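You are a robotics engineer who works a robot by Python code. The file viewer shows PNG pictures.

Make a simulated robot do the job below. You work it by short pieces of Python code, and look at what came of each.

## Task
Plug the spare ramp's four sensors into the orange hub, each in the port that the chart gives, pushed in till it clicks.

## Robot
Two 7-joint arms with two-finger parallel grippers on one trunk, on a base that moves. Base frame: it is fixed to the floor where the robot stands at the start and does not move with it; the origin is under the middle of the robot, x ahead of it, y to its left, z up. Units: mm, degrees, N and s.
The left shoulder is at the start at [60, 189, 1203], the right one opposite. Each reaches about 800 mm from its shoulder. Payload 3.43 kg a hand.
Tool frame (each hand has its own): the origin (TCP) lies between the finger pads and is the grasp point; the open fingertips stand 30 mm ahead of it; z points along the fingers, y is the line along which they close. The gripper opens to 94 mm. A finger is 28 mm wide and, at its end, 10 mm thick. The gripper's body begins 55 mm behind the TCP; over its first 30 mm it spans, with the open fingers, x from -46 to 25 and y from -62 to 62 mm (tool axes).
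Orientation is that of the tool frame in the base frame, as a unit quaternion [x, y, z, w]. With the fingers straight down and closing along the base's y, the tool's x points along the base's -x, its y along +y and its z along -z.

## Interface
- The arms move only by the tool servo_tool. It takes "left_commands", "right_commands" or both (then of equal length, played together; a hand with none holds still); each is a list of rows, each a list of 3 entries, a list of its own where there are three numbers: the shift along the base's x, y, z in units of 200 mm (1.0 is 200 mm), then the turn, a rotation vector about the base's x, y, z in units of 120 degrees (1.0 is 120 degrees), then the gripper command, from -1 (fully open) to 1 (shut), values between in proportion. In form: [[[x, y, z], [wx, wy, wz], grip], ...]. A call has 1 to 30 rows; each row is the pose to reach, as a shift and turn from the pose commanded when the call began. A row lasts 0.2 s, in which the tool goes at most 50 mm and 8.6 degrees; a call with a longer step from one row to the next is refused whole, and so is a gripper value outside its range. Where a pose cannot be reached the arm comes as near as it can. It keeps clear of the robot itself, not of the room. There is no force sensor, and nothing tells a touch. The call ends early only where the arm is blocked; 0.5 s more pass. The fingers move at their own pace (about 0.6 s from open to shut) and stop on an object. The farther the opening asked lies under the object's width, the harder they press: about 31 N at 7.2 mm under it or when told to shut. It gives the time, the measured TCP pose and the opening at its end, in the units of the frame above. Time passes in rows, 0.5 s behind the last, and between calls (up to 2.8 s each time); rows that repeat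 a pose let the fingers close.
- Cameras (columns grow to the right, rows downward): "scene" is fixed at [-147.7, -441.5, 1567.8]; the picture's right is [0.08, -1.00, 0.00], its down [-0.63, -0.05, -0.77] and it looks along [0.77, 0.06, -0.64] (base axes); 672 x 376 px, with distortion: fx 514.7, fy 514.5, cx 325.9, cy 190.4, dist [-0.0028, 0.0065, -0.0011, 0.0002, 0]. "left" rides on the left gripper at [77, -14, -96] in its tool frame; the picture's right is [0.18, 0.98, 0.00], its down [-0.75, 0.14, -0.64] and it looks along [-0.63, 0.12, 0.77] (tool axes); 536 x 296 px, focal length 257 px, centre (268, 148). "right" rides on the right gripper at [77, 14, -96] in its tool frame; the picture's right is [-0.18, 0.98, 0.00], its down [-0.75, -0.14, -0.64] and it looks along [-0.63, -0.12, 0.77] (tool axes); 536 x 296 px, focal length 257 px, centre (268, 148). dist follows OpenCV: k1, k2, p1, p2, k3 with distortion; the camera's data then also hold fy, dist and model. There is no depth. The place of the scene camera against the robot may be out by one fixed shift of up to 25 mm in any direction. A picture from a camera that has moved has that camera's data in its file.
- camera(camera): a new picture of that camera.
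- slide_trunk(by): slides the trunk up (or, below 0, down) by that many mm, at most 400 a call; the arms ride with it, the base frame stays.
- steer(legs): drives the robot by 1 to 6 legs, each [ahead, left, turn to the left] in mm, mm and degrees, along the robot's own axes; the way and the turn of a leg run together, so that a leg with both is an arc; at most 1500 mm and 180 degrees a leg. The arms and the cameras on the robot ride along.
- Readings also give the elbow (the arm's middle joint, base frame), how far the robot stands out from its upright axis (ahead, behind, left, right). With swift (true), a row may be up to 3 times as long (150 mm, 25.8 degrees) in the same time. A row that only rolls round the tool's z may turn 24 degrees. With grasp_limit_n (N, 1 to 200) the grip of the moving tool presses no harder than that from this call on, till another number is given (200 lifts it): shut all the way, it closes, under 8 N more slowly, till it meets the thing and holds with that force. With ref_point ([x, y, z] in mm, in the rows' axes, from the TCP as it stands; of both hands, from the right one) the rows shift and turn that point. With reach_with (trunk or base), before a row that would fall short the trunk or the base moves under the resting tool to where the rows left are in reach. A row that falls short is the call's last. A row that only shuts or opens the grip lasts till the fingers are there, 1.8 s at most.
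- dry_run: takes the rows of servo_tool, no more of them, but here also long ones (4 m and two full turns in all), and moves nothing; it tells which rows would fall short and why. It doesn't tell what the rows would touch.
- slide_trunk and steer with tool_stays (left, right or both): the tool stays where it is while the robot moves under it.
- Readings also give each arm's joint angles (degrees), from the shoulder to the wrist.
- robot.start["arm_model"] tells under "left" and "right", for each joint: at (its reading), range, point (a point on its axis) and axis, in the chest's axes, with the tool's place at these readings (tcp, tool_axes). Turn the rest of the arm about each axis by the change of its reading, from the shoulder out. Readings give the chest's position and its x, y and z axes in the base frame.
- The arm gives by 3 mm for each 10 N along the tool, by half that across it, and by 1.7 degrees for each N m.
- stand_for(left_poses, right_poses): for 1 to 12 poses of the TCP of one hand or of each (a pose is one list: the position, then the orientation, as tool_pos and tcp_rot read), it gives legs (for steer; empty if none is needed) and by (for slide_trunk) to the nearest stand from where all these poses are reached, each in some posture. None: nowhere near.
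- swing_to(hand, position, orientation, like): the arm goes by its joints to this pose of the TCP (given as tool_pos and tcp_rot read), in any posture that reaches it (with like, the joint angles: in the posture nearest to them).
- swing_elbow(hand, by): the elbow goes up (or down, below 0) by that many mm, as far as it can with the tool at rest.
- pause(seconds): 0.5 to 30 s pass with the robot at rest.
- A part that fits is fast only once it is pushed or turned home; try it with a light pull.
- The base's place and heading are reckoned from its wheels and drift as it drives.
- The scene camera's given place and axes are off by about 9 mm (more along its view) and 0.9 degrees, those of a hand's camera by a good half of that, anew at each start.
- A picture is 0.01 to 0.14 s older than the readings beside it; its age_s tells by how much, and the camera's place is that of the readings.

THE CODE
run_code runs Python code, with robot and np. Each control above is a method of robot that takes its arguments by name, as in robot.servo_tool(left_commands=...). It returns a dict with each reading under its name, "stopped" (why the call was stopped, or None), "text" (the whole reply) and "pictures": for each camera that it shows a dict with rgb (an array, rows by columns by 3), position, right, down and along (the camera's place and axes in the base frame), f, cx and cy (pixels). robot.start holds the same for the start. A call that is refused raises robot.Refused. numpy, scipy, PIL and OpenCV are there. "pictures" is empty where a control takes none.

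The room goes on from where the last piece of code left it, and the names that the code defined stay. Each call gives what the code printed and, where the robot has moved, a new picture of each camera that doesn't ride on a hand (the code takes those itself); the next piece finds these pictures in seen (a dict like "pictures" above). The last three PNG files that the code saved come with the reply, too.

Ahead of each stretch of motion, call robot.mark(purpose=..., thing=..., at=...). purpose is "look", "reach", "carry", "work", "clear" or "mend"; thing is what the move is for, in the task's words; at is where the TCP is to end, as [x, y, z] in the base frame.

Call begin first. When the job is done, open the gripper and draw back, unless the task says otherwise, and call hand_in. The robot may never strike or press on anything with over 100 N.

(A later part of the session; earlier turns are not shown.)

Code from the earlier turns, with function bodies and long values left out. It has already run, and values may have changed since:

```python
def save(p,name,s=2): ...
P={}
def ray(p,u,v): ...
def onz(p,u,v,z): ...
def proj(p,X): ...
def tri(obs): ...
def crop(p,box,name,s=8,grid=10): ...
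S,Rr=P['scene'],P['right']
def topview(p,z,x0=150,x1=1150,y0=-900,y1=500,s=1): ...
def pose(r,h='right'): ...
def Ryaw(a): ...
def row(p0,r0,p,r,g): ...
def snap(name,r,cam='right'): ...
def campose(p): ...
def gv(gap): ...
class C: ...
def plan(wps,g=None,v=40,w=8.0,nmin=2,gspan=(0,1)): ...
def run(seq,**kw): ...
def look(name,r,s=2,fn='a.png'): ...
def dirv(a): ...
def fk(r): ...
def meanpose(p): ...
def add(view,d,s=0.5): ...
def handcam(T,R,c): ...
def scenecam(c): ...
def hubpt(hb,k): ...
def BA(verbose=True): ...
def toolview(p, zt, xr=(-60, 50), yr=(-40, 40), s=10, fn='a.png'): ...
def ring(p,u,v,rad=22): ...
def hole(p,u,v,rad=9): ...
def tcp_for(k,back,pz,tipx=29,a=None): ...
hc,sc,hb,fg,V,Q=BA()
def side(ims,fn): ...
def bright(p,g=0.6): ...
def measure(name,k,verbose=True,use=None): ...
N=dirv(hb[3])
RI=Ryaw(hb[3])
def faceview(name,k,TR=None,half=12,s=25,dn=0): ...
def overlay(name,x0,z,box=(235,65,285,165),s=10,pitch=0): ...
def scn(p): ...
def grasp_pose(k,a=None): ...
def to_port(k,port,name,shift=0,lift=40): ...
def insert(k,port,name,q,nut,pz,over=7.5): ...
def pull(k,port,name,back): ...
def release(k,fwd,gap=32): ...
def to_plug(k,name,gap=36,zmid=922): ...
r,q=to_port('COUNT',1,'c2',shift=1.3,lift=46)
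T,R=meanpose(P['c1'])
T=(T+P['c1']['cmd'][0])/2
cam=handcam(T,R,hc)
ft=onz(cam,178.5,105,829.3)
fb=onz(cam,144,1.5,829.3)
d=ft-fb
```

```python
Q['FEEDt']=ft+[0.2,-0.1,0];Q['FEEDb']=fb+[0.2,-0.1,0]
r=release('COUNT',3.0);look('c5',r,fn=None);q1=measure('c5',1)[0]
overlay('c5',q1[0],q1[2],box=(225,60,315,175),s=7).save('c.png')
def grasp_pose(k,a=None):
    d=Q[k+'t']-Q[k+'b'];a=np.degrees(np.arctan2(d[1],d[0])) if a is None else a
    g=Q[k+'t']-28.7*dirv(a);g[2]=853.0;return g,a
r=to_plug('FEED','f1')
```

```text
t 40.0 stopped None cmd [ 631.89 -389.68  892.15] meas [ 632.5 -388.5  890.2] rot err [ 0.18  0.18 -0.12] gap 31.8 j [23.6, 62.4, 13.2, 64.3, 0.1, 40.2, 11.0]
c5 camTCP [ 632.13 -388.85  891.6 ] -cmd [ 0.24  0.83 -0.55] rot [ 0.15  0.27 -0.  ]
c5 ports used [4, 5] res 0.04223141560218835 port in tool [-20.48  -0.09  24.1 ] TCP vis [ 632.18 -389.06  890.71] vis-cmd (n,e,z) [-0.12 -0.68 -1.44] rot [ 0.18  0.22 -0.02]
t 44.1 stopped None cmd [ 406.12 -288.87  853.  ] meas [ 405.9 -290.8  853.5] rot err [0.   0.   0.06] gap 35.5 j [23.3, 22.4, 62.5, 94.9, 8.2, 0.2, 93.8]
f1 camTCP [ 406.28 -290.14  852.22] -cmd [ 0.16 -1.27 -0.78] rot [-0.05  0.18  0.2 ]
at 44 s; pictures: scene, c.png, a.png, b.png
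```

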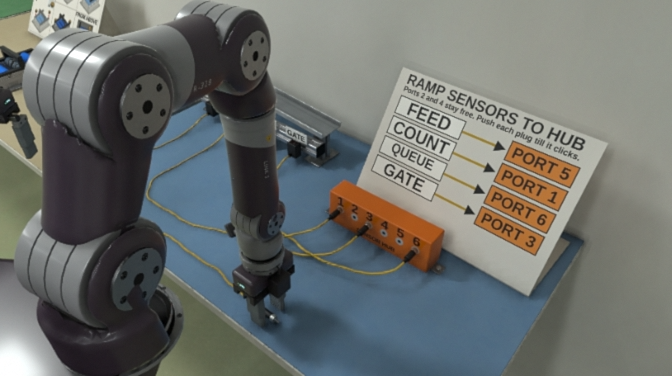

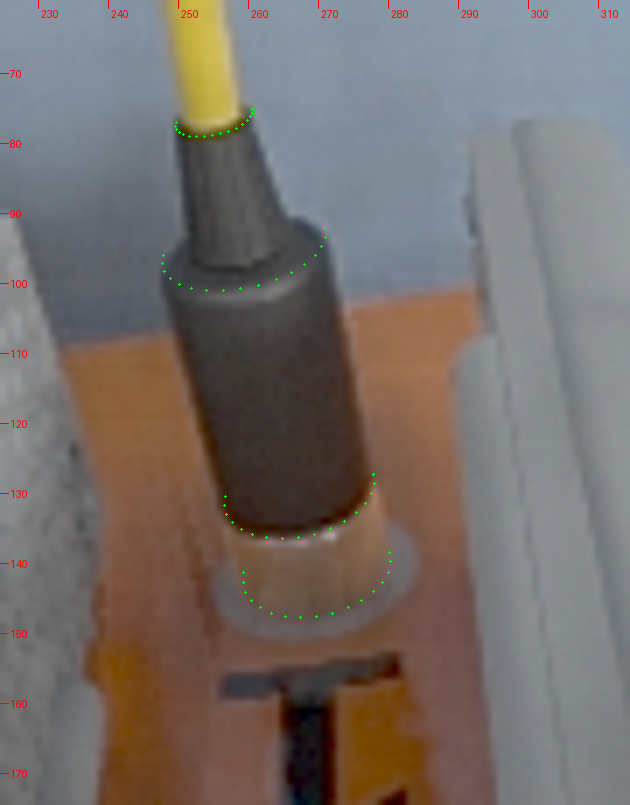

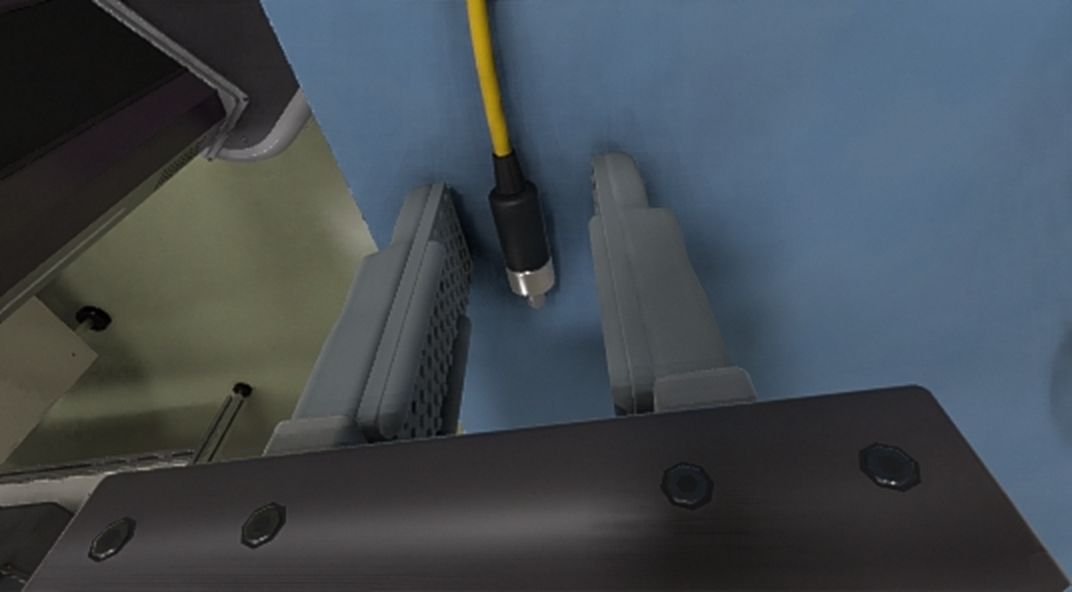

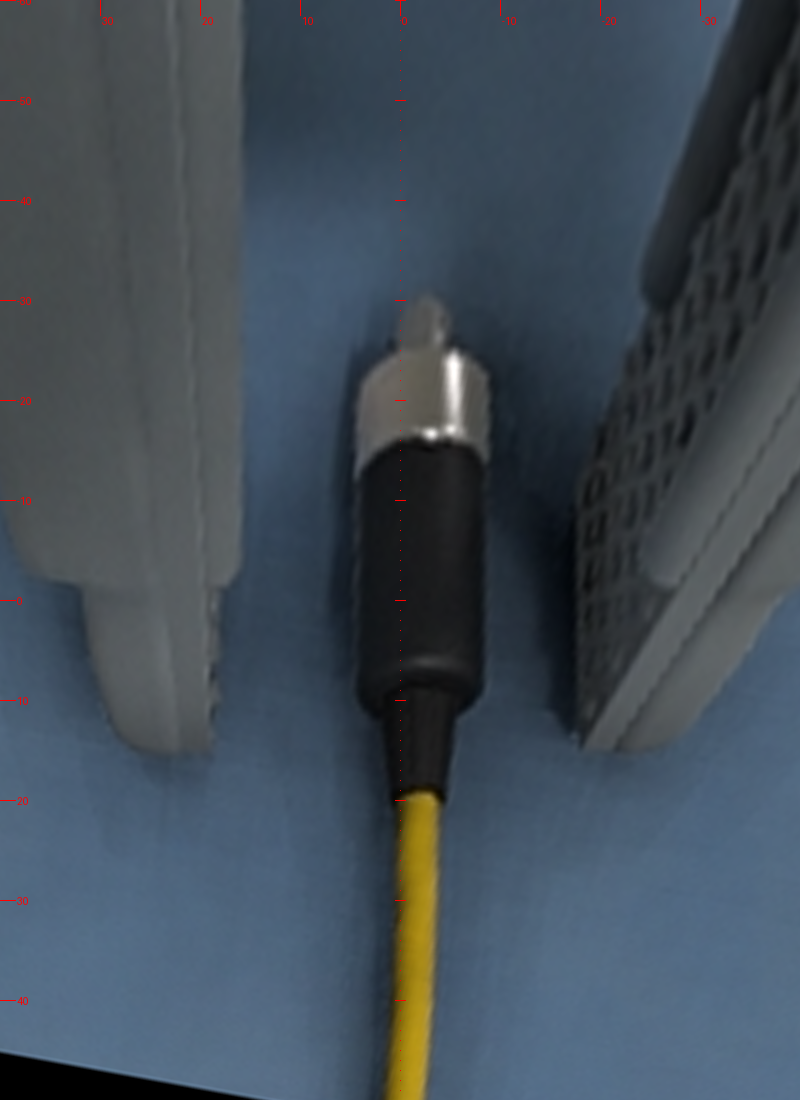

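```python
PZ=23.7
r,q=to_port('FEED',5,'f2',shift=-1.8,lift=48)
```

```text
t 44.7 stopped None cmd [ 404.65 -287.83  853.  ] meas [ 405.5 -288.3  852.4] rot err [-0.05  0.1   0.06] gap 11.8 j [23.0, 22.5, 62.1, 95.5, 8.3, -0.1, 94.0]
f2c camTCP [ 405.1 -288.2  852.8] -cmd [ 0.45 -0.37 -0.2 ] rot [-0.06  0.25  0.14]
t 48.5 stopped None cmd [ 534.8  -497.64  890.41] meas [ 535.5 -497.3  889.4] rot err [ 0.11 -0.03  0.1 ] gap 11.8 j [40.4, 54.8, 22.2, 67.4, 0.2, 35.6, -6.0]
f2 camTCP [ 536.13 -497.3   890.01] -cmd [ 1.33  0.34 -0.39] rot [0.03 0.05 0.14]
f2 ports used [2, 4] res 0.02808240869438805 port in tool [-38.51  -0.02  23.56] TCP vis [ 535.17 -498.    890.1 ] vis-cmd (n,e,z) [ 0.51  0.08 -0.31] rot [ 0.09 -0.01  0.1 ]
at 49 s; pictures: scene, a.png, b.png
```

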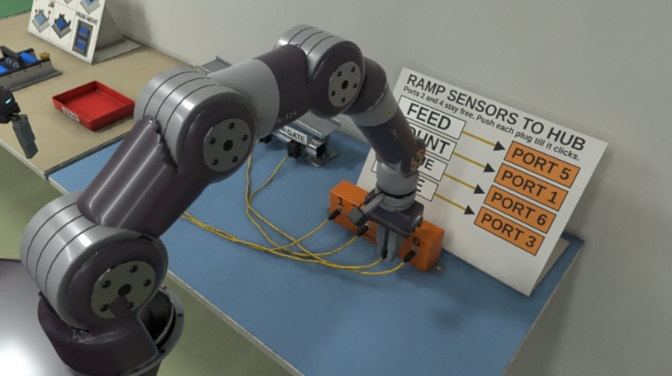

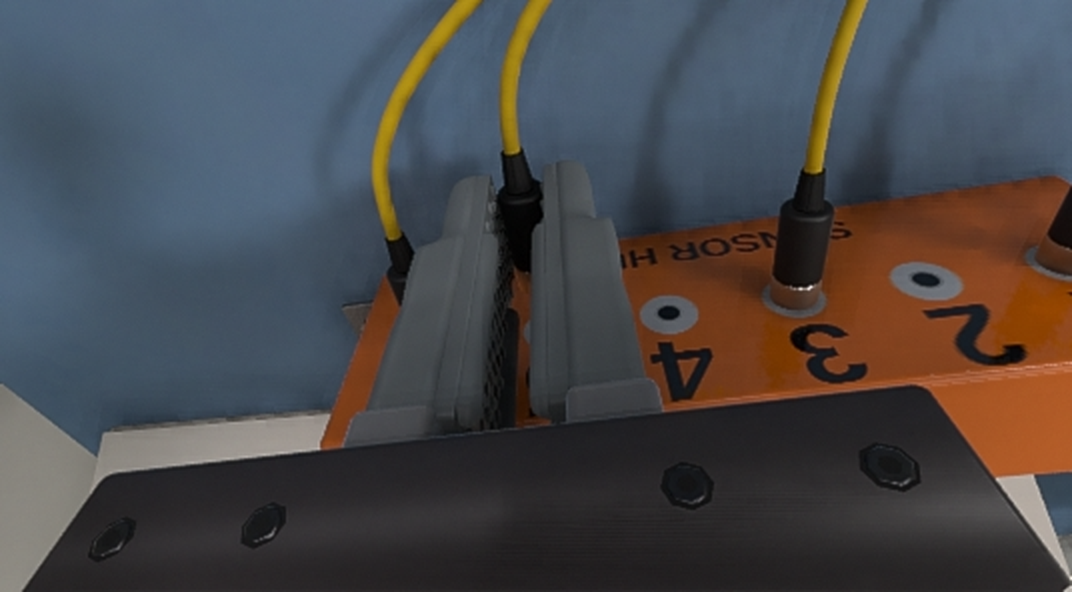

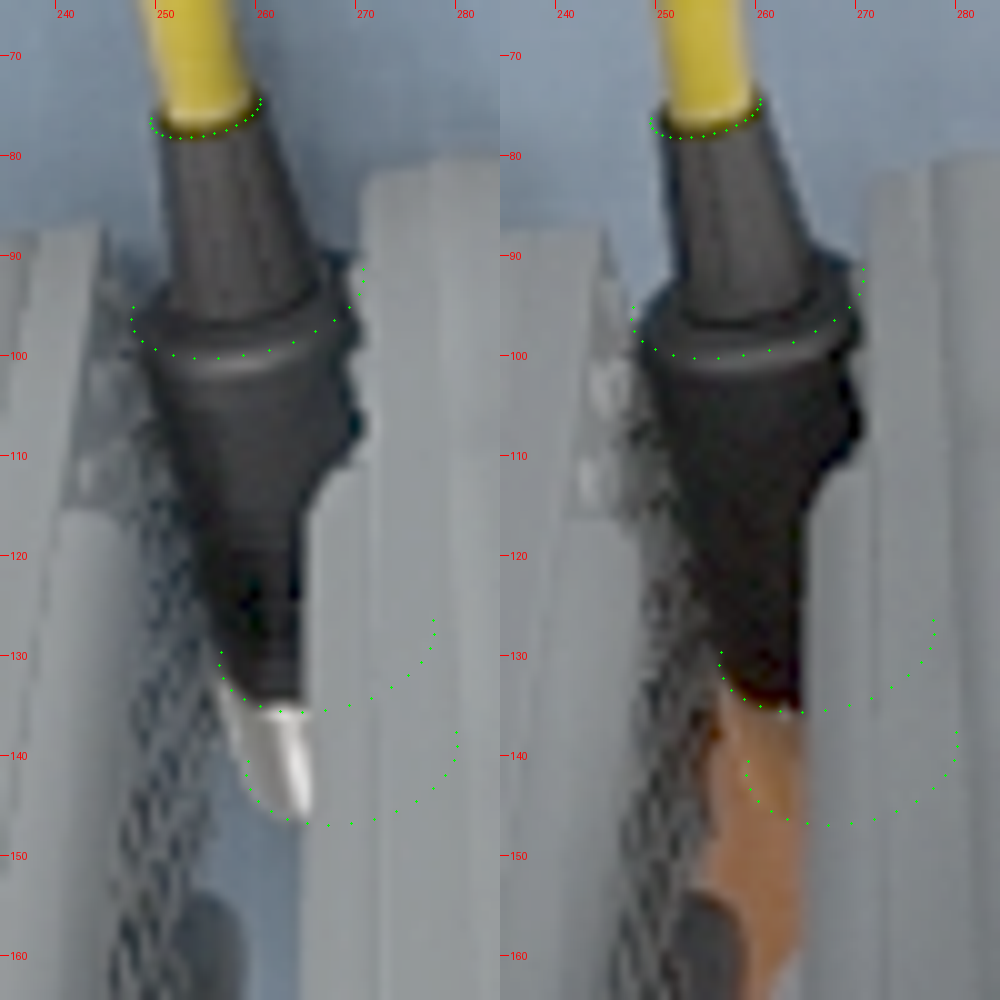

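```python
home=insert('FEED',5,'f3',q,19.8,23.7,over=7.3)
```

```text
t 49.9 stopped None cmd [ 547.72 -506.57  890.55] meas [ 545.  -504.9  891.3] rot err [ 0.29  0.15 -0.01] gap 11.8 j [40.2, 57.9, 20.0, 63.5, 0.2, 38.9, -5.8]
f3a camTCP [ 545.72 -504.72  891.74] -cmd [-2.    1.85  1.19] rot [0.23 0.15 0.1 ]
f3a ports used [2, 4] res 0.011663522953128336 port in tool [-26.3    0.17  24.59] TCP vis [ 545.22 -505.11  891.23] vis-cmd (n,e,z) [-2.89  0.21  0.68] rot [0.23 0.17 0.06]
t 51.0 stopped None cmd [ 556.21 -512.41  890.55] meas [ 550.7 -508.   890.6] rot err [ 0.6   0.77 -0.01] gap 11.8 j [40.1, 60.3, 18.4, 60.8, 0.0, 41.7, -5.5]
f3b camTCP [ 551.16 -506.83  891.17] -cmd [-5.05  5.58  0.62] rot [0.56 0.63 0.03]
f3b ports used [2, 4] res 0.03343212148593011 port in tool [-20.41   0.17  24.79] TCP vis [ 550.31 -508.58  891.62] vis-cmd (n,e,z) [-7.03  0.19  1.07] rot [ 0.6   0.68 -0.  ]
at 51 s; pictures: scene, a.png, b.png
```

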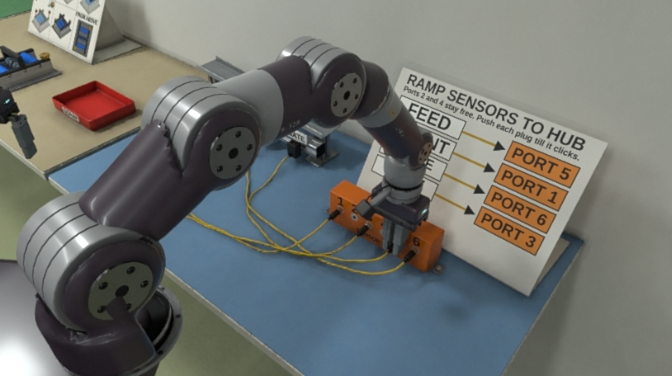

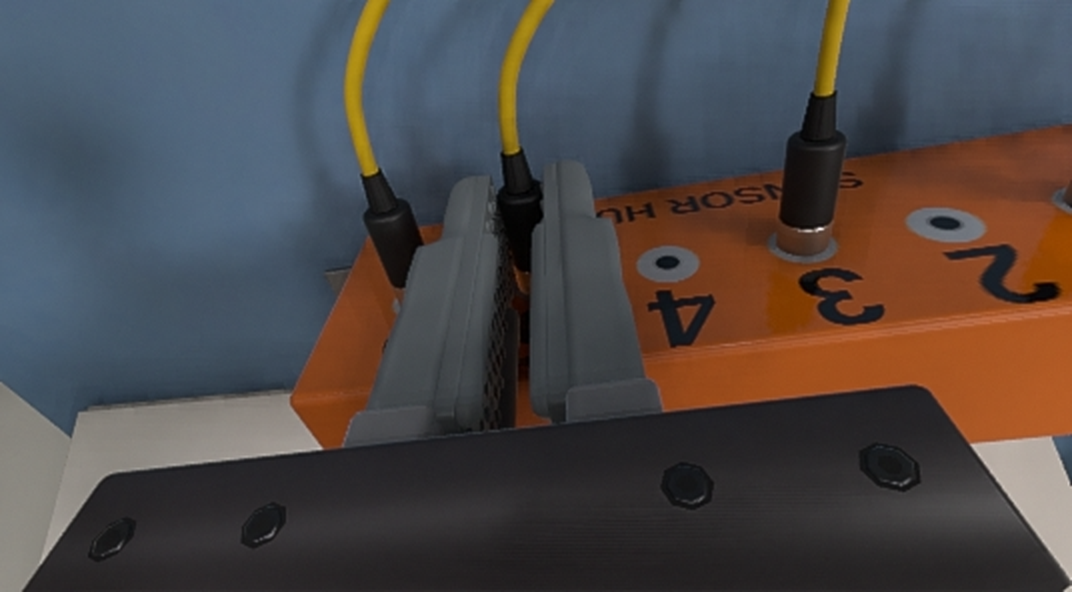

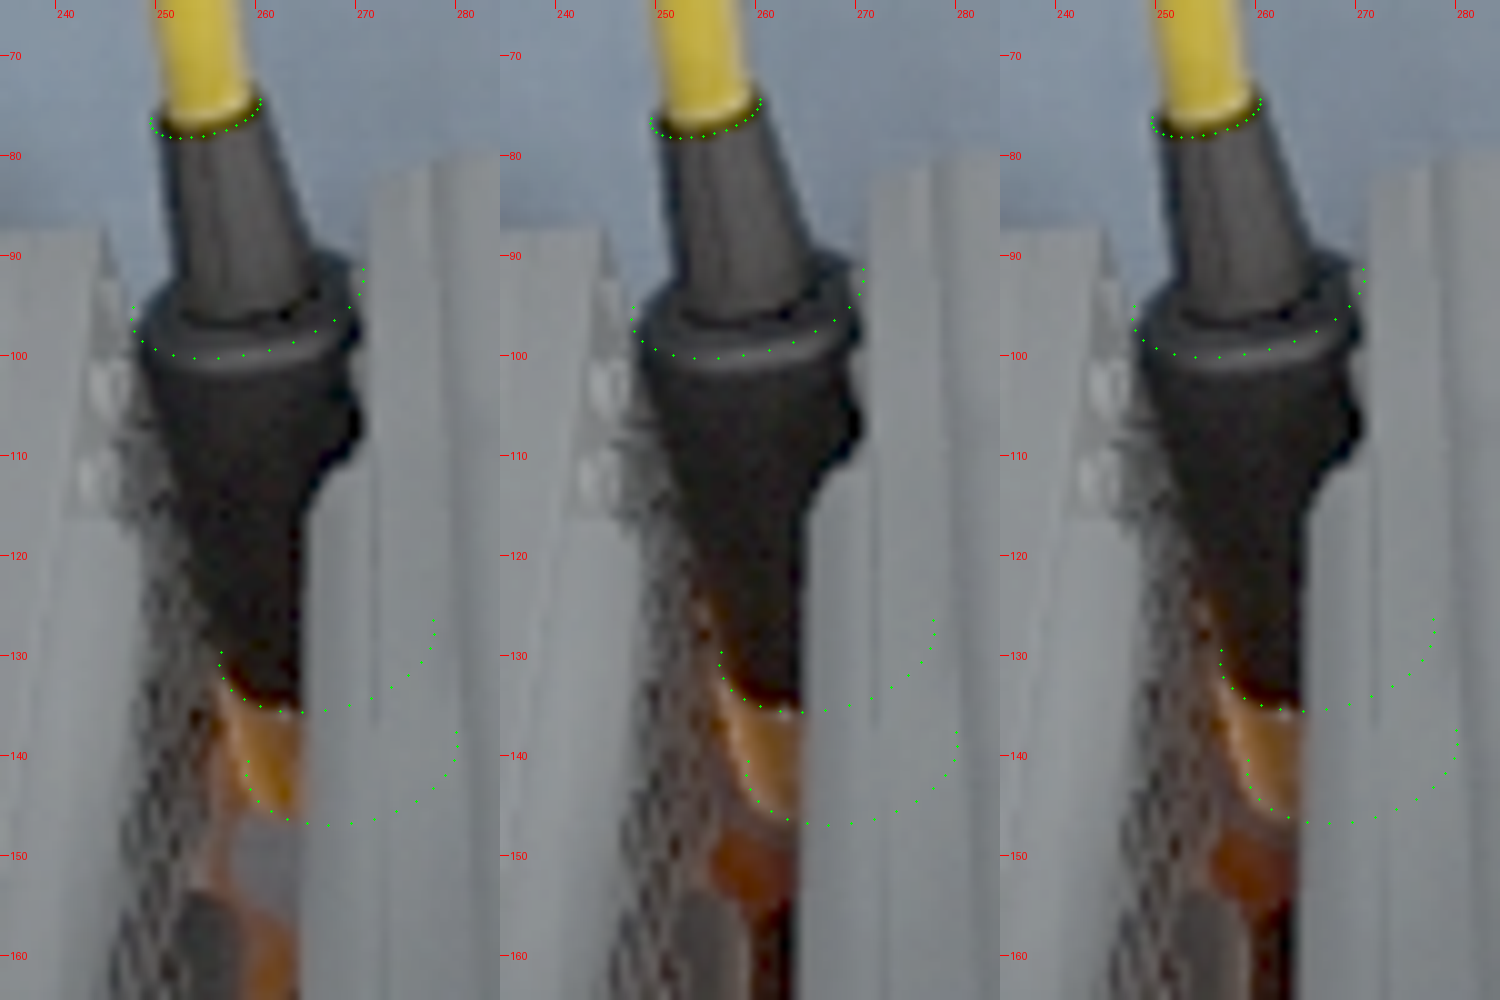

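```python
q1=pull('FEED',5,'f4',11.7)
```

```text
t 51.7 stopped None cmd [ 546.57 -505.77  890.55] meas [ 551.3 -508.4  889.9] rot err [-0.07 -0.22  0.21] gap 11.8 j [40.2, 57.7, 20.1, 63.5, 0.2, 38.3, -5.8]
f4 camTCP [ 550.48 -506.57  890.89] -cmd [ 3.91 -0.79  0.34] rot [-0.12 -0.28  0.13]
f4 ports used [2, 4] res 0.041802547020608934 port in tool [-20.37   0.14  24.57] TCP vis [ 549.92 -508.34  890.99] vis-cmd (n,e,z) [4.21 0.22 0.44] rot [-0.03 -0.29  0.11]
at 52 s; pictures: scene, b.png
```

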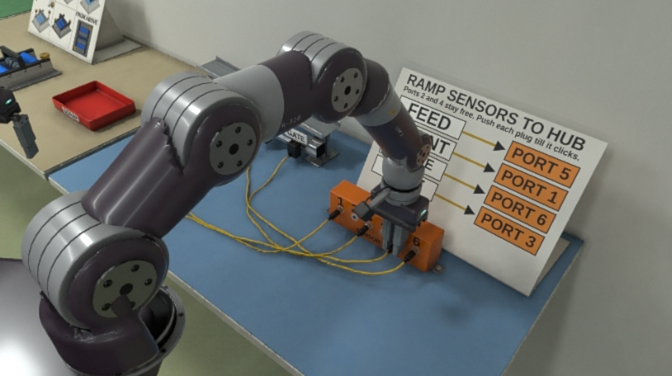

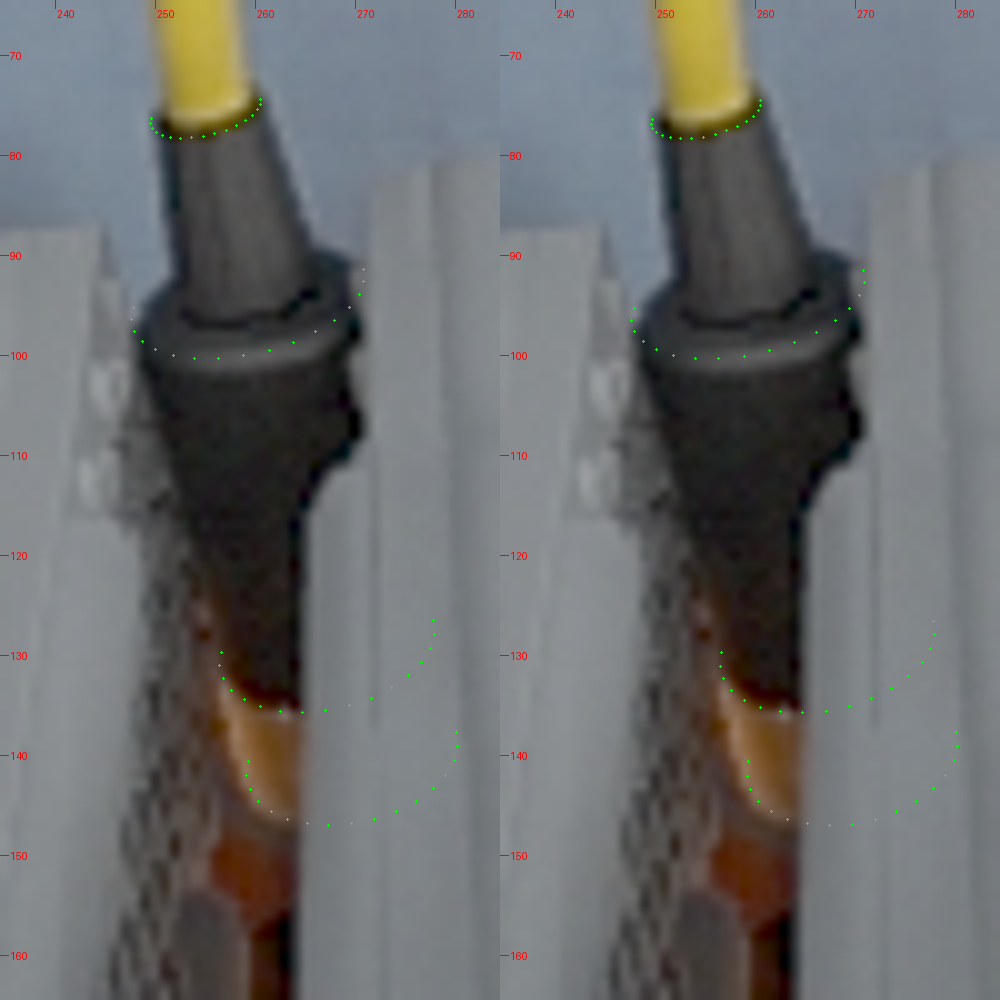

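```python
r=release('FEED',3.6,gap=24);look('f5',r,fn=None);q1=measure('f5',5)[0]
s0=C.p.copy();end=s0-N*105-dirv(hb[3]-90)*45+[0,0,105]
robot.mark(purpose='clear',thing='hub and sensor plugs',at=end.tolist())
r=run(plan([(s0+[0,0,24]-N*3,RI),(s0+[0,0,55]-N*25,RI),(end,RI)],g=-1,v=30,gspan=(.4,.95)))
p=look('end',r)
pl=snap('lend',r,'left');save(pl,'b.png')
se=robot.camera(camera='scene')['pictures']['scene'];crop(se,(130,60,470,330),'c.png',5,grid=0)
```

```text
t 52.6 stopped None cmd [ 549.54 -507.82  890.55] meas [ 551.  -508.4  889.5] rot err [-0.18  0.18  0.1 ] gap 24.2 j [40.1, 58.4, 19.7, 62.8, -0.2, 39.2, -5.4]
f5 camTCP [ 549.17 -507.08  890.17] -cmd [-0.36  0.73 -0.37] rot [-0.08  0.21  0.14]
f5 ports used [2, 4] res 0.03418124817579837 port in tool [-20.96   0.39  24.13] TCP vis [ 549.48 -508.19  890.67] vis-cmd (n,e,z) [0.16 0.34 0.12] rot [-0.08  0.15  0.1 ]
t 54.6 stopped None cmd [ 488.56 -411.21  995.55] meas [ 488.3 -411.9  995.9] rot err [ 0.11 -0.03  0.21] gap 94.0 j [35.1, 24.8, 28.9, 94.5, 0.3, 31.7, -0.9]
end camTCP [ 487.69 -409.13  995.59] -cmd [-0.87  2.08  0.04] rot [ 0.01 -0.1   0.25]
at 55 s; pictures: scene, a.png, b.png, c.png
```

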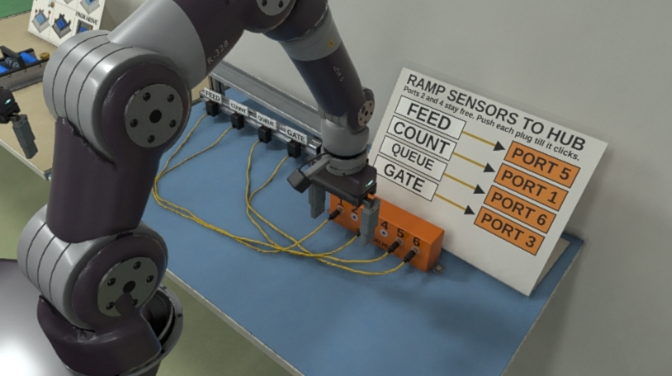

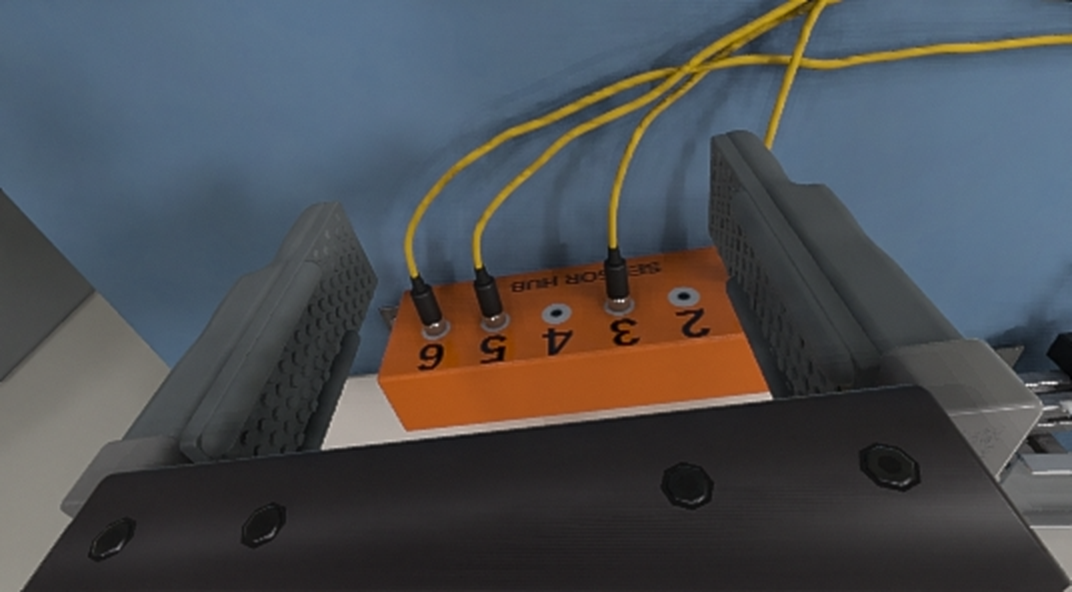

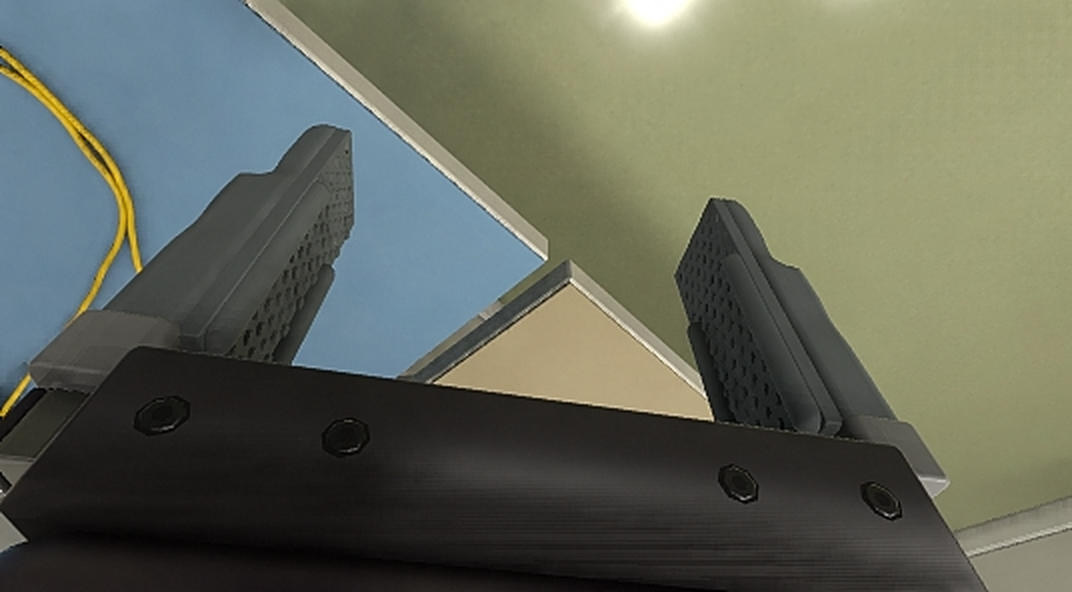

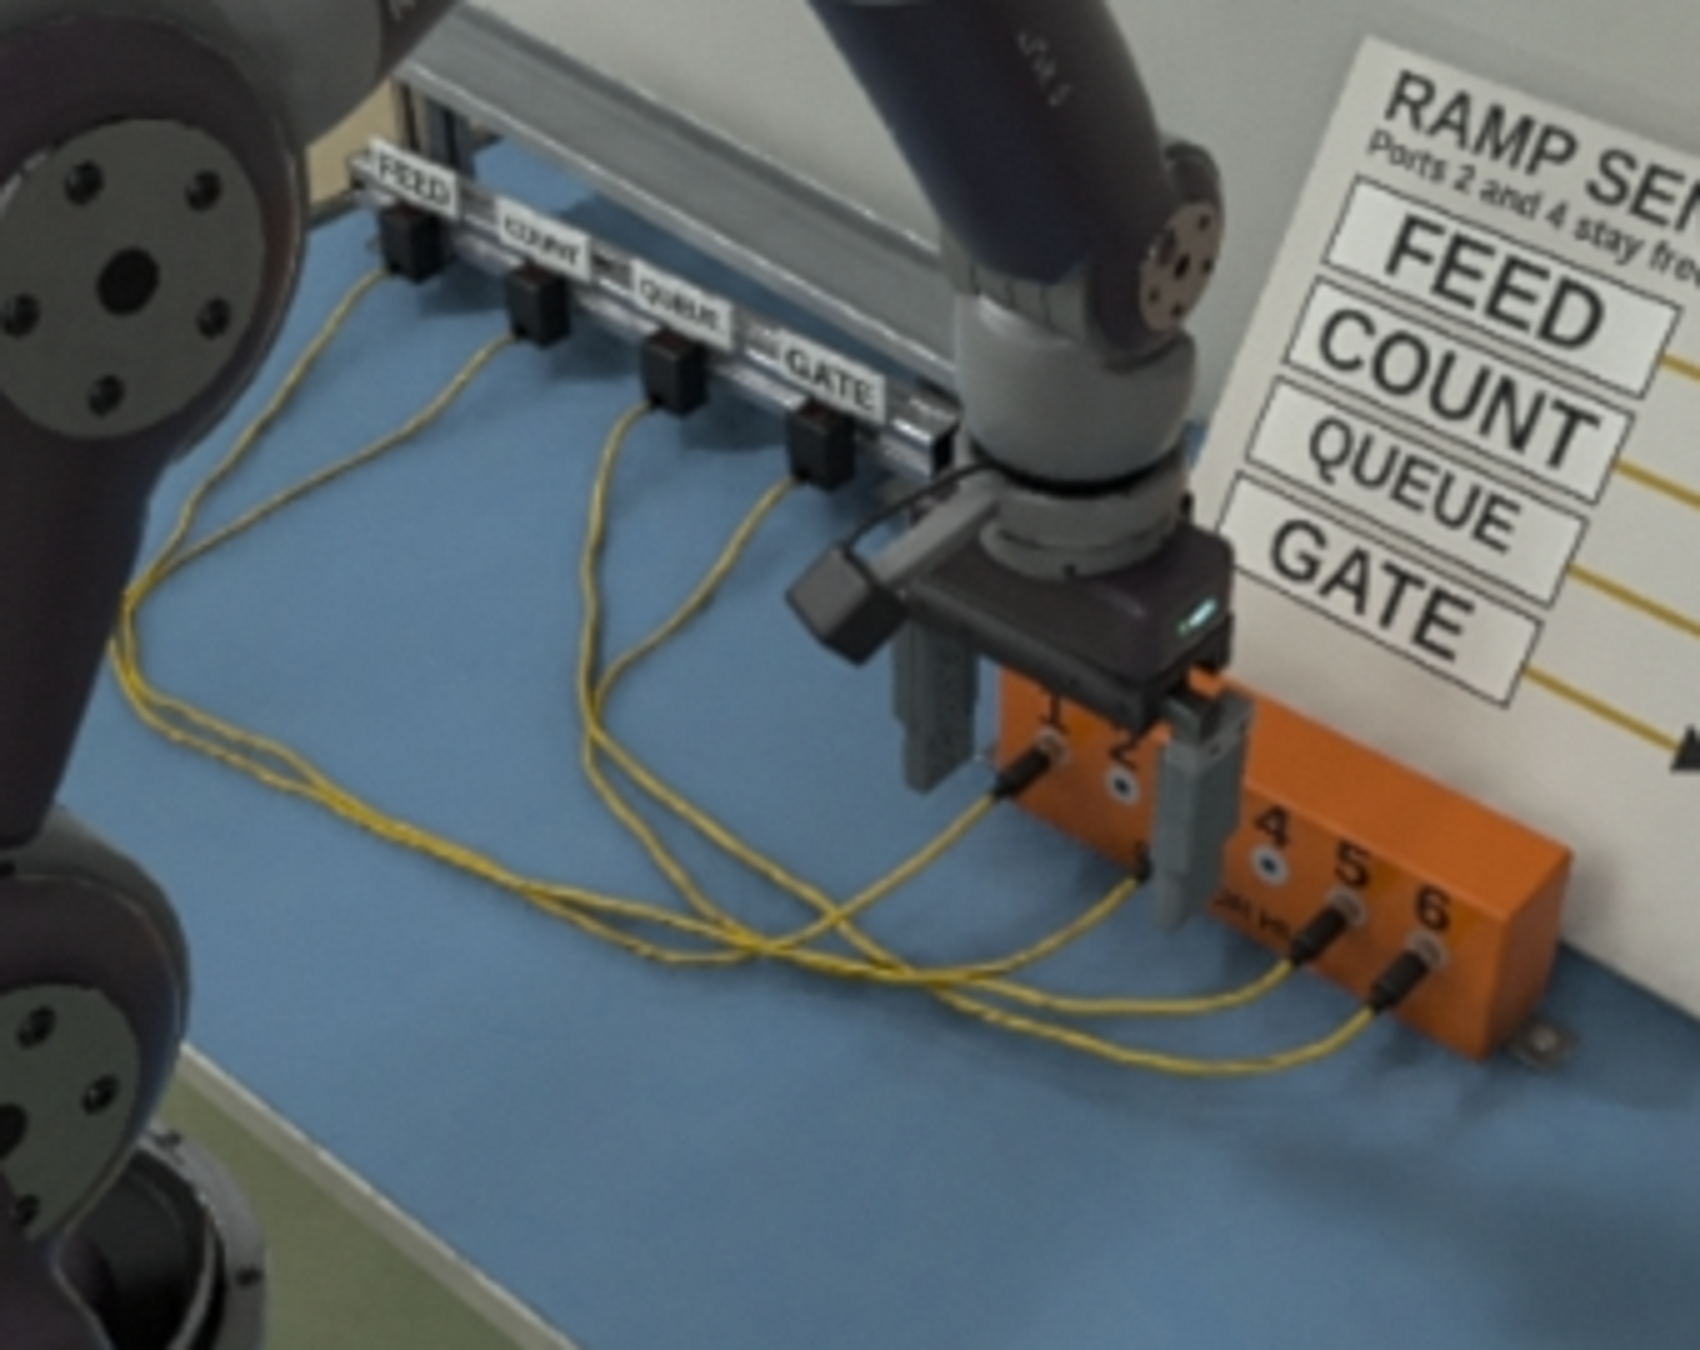

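Request:
hand_in()

```text
Handed in.
```

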